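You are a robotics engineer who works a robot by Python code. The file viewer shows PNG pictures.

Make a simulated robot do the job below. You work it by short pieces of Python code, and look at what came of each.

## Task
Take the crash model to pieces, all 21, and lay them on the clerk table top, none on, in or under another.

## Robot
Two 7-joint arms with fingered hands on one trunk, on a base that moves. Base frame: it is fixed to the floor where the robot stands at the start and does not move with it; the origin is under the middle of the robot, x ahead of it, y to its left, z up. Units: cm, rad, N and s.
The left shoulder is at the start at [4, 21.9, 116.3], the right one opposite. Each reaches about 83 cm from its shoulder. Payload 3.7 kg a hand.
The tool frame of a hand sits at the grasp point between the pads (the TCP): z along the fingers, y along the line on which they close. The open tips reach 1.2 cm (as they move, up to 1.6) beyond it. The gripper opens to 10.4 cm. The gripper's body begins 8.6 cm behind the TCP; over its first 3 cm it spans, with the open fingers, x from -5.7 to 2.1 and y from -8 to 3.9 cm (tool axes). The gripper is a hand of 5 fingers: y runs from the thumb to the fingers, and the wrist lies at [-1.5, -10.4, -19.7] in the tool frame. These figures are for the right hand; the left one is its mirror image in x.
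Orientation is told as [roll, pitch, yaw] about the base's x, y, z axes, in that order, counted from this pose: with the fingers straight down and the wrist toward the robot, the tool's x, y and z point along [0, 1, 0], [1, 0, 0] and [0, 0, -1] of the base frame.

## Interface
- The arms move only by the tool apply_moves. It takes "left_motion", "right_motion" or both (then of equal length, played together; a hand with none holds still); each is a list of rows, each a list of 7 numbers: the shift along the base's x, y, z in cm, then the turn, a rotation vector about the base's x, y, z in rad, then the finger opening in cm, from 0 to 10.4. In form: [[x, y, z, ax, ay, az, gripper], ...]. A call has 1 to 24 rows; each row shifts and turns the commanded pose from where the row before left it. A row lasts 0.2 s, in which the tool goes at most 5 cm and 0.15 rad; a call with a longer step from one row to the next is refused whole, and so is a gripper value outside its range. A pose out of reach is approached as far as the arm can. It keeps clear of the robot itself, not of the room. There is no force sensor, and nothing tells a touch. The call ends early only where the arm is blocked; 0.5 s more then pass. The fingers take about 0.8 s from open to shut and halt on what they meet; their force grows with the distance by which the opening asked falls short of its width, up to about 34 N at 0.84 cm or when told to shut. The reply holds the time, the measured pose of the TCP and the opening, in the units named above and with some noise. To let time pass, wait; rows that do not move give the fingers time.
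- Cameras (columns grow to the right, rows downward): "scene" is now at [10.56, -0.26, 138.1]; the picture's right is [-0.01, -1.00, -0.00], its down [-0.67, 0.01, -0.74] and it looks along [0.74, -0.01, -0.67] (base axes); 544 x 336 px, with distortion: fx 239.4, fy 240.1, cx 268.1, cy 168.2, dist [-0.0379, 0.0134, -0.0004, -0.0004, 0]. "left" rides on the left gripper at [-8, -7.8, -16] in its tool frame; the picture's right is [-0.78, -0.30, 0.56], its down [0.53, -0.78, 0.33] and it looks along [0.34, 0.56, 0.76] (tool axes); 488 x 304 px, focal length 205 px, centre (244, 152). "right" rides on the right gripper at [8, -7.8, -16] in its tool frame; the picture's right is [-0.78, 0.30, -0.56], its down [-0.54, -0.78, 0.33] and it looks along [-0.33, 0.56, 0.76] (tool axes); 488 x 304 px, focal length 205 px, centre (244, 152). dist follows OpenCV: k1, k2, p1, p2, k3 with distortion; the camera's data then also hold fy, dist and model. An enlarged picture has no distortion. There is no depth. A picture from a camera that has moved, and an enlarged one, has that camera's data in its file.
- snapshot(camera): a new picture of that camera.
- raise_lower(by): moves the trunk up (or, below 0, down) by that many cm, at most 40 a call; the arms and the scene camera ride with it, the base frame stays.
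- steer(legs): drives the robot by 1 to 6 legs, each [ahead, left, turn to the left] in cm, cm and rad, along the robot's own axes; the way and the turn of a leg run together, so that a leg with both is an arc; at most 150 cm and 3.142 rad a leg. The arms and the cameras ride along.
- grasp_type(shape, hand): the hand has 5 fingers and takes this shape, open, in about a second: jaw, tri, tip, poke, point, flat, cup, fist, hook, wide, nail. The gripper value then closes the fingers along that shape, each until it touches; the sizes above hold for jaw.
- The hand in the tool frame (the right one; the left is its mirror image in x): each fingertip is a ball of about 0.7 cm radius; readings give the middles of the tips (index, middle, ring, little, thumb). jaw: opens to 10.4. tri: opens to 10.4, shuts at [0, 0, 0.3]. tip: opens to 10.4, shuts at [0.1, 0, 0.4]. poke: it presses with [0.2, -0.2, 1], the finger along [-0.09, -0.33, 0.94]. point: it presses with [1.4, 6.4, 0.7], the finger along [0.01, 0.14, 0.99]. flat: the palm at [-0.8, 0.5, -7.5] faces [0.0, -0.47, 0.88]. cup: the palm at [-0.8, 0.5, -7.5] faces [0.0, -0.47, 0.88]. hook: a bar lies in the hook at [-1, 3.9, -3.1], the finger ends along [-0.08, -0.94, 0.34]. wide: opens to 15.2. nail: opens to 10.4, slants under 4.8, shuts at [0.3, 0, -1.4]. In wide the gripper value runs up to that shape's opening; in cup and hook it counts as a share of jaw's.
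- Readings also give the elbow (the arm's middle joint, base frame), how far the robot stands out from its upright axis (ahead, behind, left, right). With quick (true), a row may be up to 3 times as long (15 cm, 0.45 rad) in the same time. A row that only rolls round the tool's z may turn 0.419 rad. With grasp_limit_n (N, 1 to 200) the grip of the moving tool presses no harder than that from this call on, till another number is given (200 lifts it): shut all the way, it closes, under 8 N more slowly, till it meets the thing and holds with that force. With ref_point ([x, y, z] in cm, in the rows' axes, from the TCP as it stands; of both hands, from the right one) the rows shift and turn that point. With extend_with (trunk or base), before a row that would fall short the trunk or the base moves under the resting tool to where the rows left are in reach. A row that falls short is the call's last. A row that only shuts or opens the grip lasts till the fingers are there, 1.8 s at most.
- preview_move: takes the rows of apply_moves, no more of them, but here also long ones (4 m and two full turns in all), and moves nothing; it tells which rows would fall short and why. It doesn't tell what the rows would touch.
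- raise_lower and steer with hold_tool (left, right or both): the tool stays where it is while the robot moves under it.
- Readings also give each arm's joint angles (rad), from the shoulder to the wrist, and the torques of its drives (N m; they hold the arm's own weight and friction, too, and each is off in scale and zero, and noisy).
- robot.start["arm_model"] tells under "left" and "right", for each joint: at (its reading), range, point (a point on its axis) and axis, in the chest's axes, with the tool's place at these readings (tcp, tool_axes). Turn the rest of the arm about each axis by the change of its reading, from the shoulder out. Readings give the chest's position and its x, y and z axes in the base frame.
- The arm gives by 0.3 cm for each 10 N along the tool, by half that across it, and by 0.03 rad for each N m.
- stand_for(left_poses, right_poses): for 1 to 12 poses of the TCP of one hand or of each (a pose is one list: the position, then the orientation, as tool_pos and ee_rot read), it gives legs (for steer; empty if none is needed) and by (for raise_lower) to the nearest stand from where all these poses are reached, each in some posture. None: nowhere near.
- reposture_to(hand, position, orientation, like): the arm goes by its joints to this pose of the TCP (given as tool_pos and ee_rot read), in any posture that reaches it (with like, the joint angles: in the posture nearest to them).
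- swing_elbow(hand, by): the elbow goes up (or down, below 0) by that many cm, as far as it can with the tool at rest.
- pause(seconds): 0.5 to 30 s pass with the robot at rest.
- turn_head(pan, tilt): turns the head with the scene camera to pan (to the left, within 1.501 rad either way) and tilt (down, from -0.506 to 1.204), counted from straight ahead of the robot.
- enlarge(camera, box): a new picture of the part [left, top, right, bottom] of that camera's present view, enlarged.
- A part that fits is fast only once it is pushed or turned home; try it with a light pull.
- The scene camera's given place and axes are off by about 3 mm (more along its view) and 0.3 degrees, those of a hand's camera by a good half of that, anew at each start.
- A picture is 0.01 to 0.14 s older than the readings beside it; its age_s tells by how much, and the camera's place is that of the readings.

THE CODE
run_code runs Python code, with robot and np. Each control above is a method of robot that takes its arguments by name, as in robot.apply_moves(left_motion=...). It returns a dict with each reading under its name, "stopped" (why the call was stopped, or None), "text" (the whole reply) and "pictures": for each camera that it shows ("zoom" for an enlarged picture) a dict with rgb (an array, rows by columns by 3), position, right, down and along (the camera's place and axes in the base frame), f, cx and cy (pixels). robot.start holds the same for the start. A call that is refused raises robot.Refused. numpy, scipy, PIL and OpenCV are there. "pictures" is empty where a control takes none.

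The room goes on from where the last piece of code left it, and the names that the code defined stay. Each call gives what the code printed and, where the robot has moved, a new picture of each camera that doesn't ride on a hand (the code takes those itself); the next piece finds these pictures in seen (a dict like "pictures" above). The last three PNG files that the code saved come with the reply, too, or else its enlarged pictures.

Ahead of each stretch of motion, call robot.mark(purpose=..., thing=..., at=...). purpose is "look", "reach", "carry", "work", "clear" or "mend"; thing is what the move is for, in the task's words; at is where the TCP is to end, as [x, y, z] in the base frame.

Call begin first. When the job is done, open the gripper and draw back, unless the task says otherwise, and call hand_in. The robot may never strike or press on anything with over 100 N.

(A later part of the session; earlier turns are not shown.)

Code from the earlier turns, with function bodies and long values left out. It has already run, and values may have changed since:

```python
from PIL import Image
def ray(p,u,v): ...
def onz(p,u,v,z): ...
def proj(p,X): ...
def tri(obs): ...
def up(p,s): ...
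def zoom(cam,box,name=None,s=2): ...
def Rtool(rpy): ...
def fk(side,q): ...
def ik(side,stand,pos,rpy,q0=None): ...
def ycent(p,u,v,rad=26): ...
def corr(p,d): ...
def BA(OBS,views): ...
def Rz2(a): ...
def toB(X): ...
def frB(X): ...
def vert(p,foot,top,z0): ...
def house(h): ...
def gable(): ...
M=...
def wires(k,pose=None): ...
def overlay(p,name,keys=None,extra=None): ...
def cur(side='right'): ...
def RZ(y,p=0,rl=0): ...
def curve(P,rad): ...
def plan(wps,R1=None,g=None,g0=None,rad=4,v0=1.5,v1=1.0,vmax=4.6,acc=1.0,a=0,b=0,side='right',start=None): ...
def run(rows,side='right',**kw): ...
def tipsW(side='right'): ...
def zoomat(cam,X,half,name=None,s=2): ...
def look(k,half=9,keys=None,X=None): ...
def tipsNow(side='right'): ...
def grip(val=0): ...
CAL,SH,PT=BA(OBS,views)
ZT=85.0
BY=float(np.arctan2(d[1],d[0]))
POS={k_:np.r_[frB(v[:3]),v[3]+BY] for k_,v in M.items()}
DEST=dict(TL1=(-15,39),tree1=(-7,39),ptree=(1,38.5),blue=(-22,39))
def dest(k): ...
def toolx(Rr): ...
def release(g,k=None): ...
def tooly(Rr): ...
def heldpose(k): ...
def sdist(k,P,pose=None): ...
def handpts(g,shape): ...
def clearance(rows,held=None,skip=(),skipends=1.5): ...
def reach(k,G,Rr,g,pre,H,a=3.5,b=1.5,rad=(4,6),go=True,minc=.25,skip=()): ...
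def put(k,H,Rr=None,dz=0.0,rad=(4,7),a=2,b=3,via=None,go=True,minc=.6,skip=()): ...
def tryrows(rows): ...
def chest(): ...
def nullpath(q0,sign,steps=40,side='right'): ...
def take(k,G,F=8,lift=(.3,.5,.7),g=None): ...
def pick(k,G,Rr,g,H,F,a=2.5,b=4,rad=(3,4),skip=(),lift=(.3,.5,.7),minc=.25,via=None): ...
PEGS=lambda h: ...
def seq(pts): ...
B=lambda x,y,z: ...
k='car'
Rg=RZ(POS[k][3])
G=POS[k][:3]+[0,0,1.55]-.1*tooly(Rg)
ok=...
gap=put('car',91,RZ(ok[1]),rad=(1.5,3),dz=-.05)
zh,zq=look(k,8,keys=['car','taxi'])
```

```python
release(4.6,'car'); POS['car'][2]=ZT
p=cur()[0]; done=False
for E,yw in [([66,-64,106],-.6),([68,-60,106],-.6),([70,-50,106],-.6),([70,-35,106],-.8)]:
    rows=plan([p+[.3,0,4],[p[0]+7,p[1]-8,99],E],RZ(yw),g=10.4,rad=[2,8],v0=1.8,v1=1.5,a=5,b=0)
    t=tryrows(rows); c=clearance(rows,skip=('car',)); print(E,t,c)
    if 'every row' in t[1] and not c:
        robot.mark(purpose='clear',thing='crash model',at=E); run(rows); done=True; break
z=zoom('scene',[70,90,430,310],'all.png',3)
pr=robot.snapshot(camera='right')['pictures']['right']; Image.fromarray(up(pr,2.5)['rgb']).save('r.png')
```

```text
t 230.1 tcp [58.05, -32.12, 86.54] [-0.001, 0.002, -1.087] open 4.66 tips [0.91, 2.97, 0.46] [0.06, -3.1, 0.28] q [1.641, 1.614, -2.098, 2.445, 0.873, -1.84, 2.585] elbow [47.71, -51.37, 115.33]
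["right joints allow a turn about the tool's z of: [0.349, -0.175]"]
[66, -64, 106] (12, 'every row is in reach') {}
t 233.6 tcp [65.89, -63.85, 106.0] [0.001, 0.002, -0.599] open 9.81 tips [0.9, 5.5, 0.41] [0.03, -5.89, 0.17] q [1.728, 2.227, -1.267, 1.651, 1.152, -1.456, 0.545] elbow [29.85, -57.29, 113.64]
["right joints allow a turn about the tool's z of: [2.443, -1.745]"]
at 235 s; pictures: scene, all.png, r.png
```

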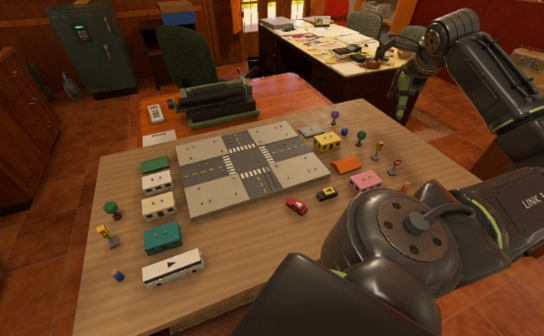

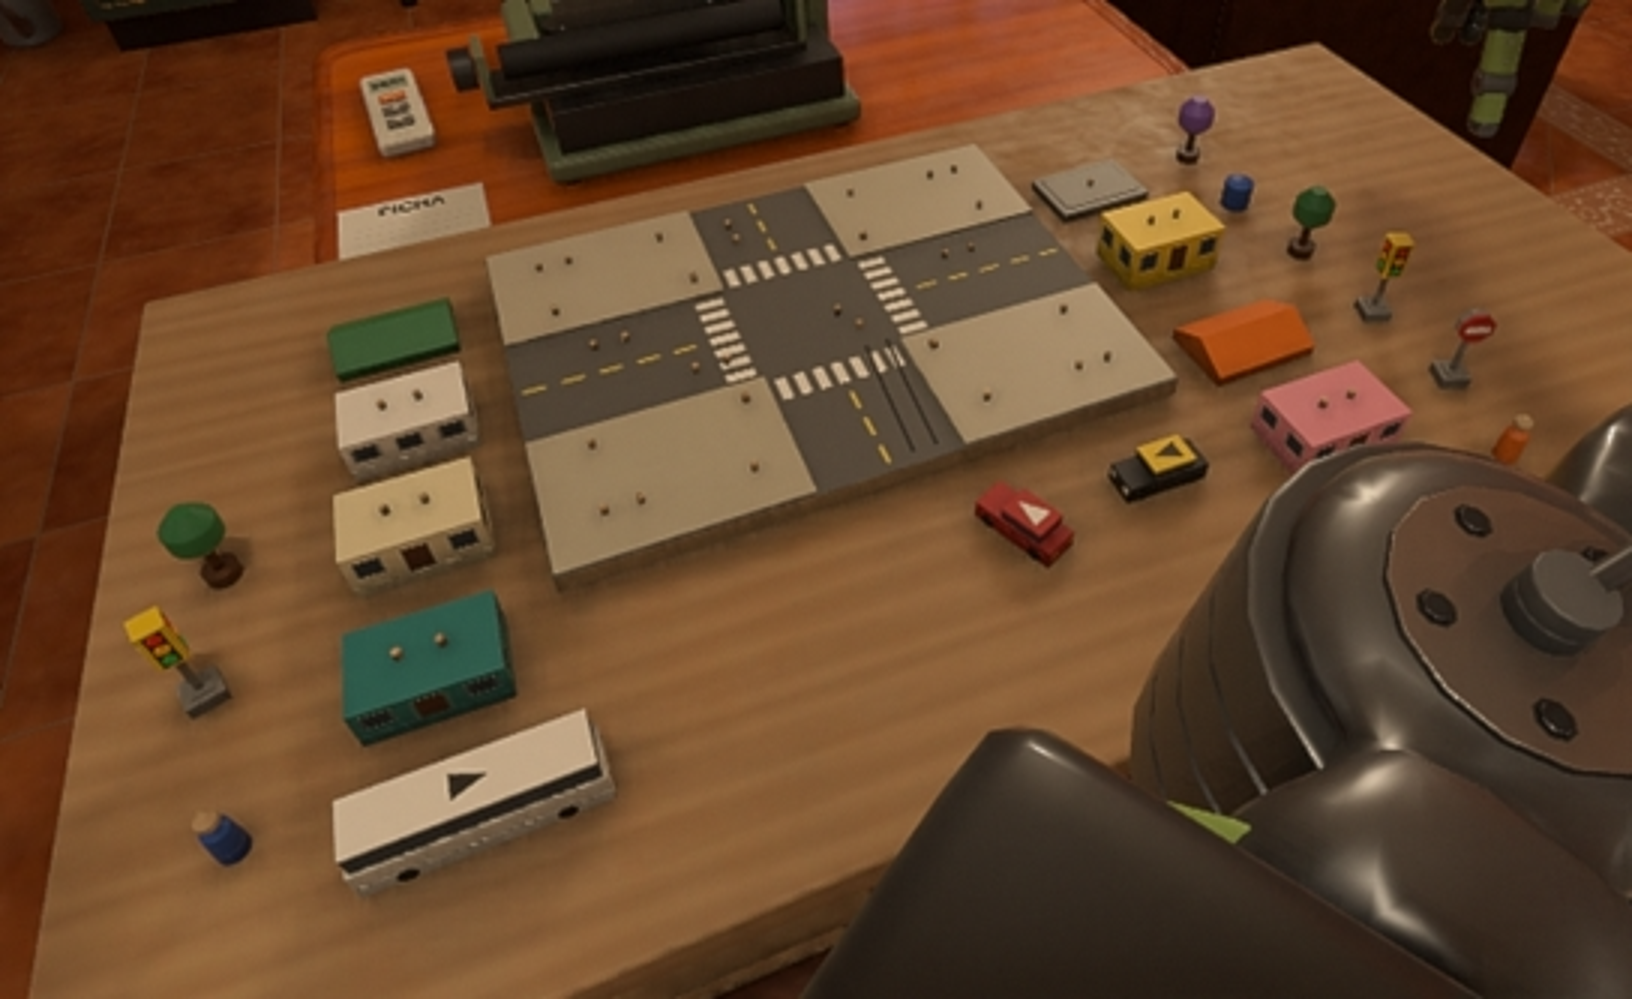

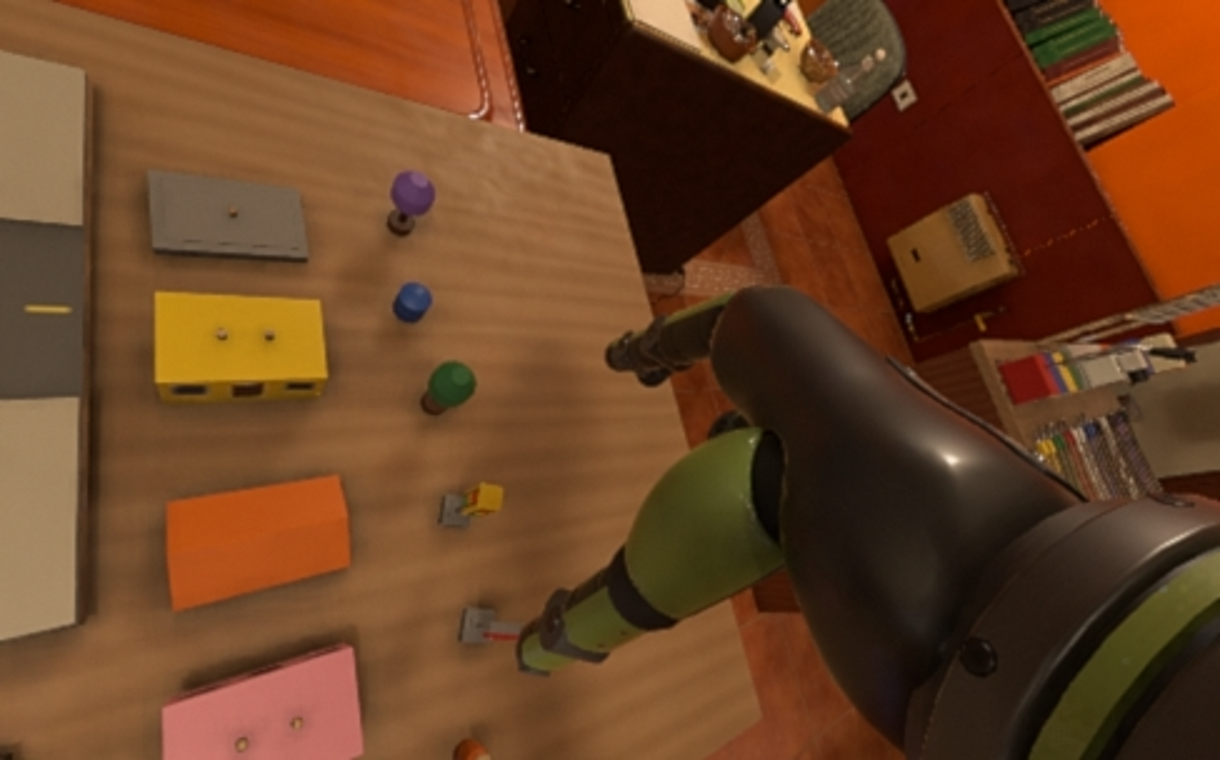

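```python
zz=corr(zoom('scene',[168,105,338,222],None,2.8),CAL['scene'])
for n in ('d_n1','d_f3','d_L1','d_R1'):
    u,v=proj(zz,PT[n])[0]; print(n,(onz(zz,*ycent(zz,u,v),PT[n][2])-PT[n]).round(2))
gaps={}
for a_ in M:
    P=np.vstack(wires(a_)); gaps[a_]=round(min(float(sdist(b_,P).min()) for b_ in M if b_!=a_),1)
    Bq=np.array([toB(x)[:2] for x in P]); db=np.hypot(np.maximum(abs(Bq[:,0])-16,0),np.maximum(abs(Bq[:,1])-21,0)).min()
    gaps[a_]=(gaps[a_],round(float(db),1))
print(len(gaps),gaps)
zoom('scene',[85,150,225,295],'f1.png',2.5); zoom('scene',[280,100,420,220],'f2.png',2.5)
```

```text
d_n1 [-0.02  0.01  0.  ]
d_f3 [-0.06  0.04  0.  ]
d_L1 [-0.09 -0.02  0.  ]
d_R1 [-0.03  0.01  0.  ]
20 {'teal': (4.6, 3.0), 'pink': (4.4, 5.5), 'oroof': (4.4, 3.2), 'yellow': (4.3, 3.1), 'grey': (4.3, 2.9), 'tank': (4.9, 16.5), 'beige': (4.4, 3.1), 'white': (4.4, 2.8), 'groof': (4.7, 3.2), 'tree1': (5.9, 16.7), 'tree2': (5.1, 16.7), 'ptree': (5.2, 16.1), 'TL1': (6.3, 17.7), 'TL2': (5.5, 17.3), 'stop': (5.4, 18.4), 'blue': (4.9, 18.0), 'orange': (5.4, 20.6), 'bus': (4.7, 10.1), 'taxi': (4.8, 4.1), 'car': (4.8, 2.9)}
at 238 s; pictures: f1.png, f2.png
```

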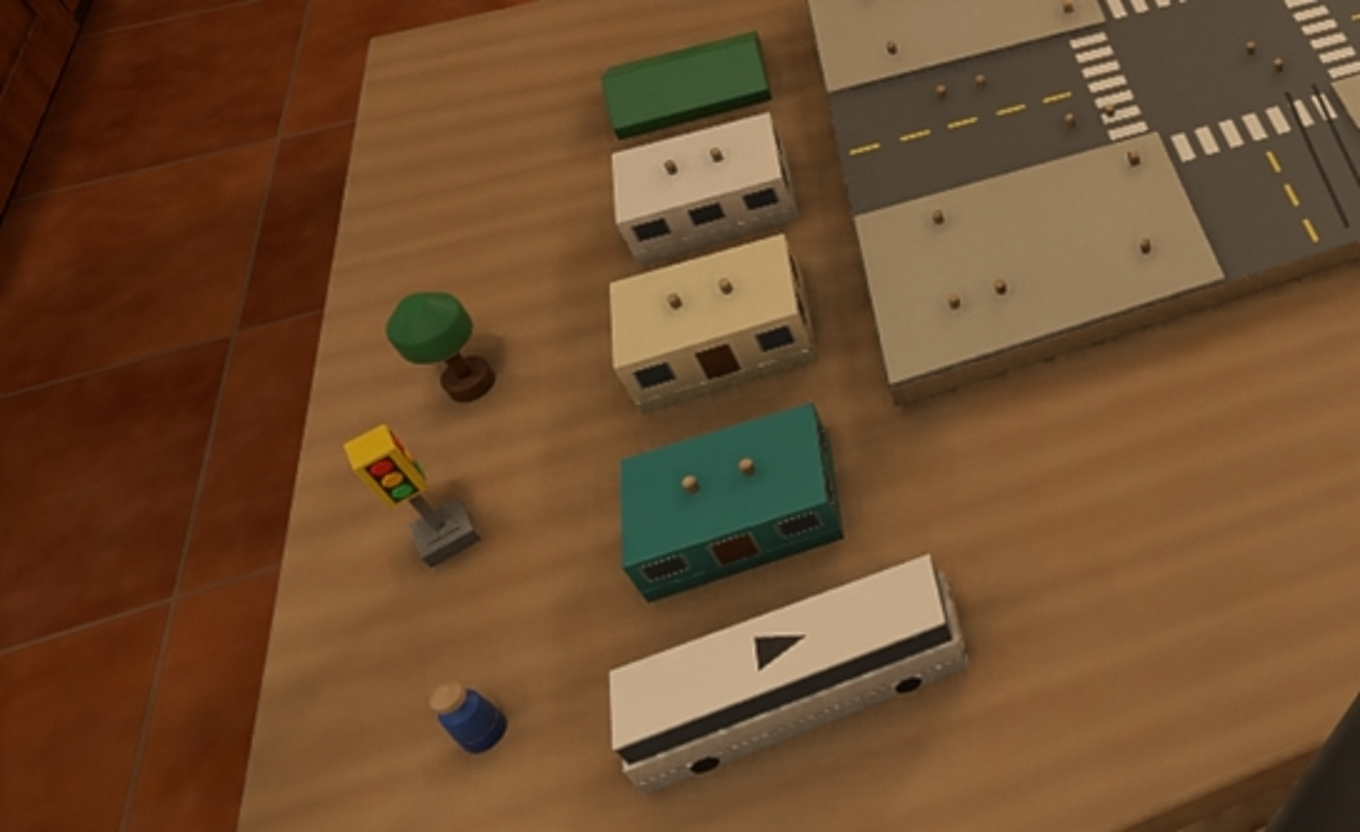

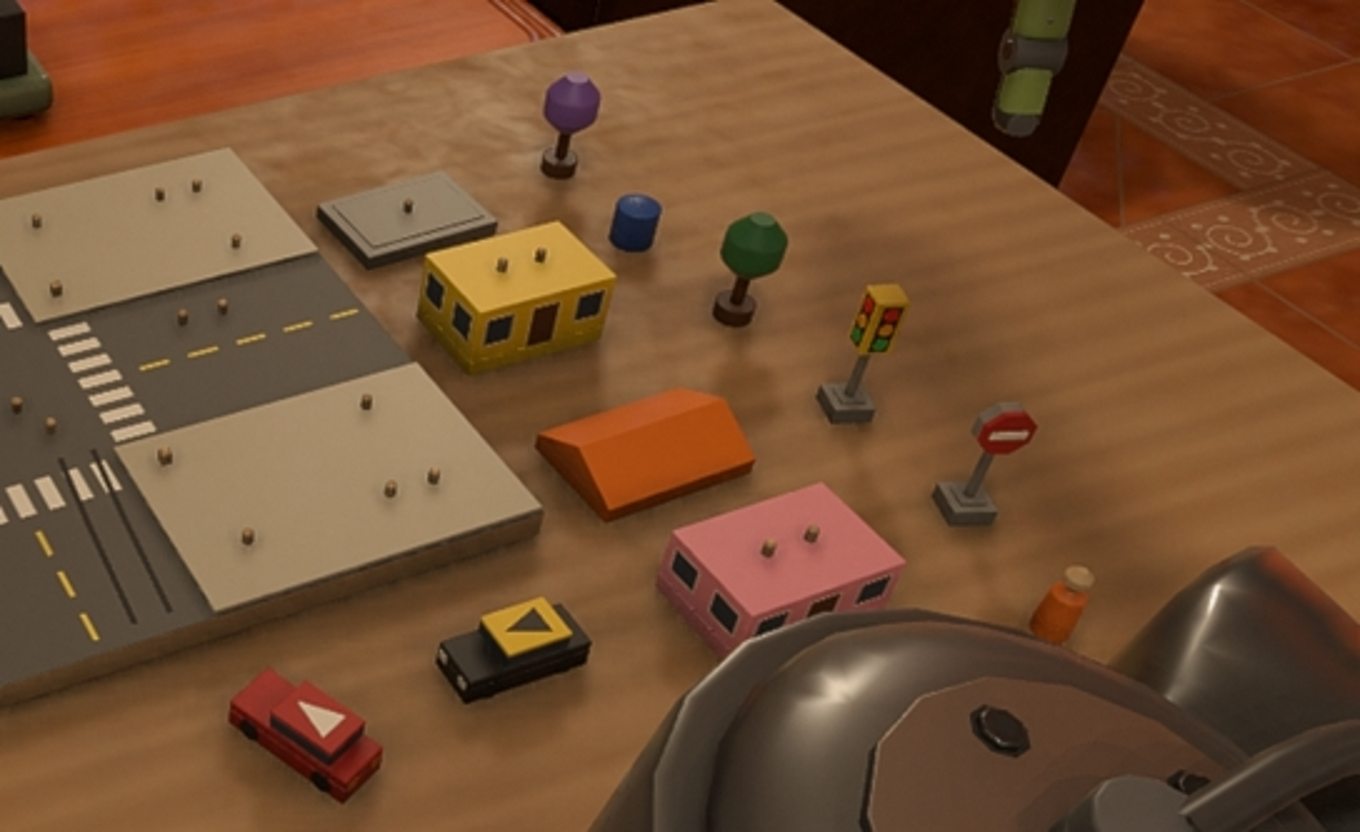

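Request:
hand_in()

```text
Handed in.
```

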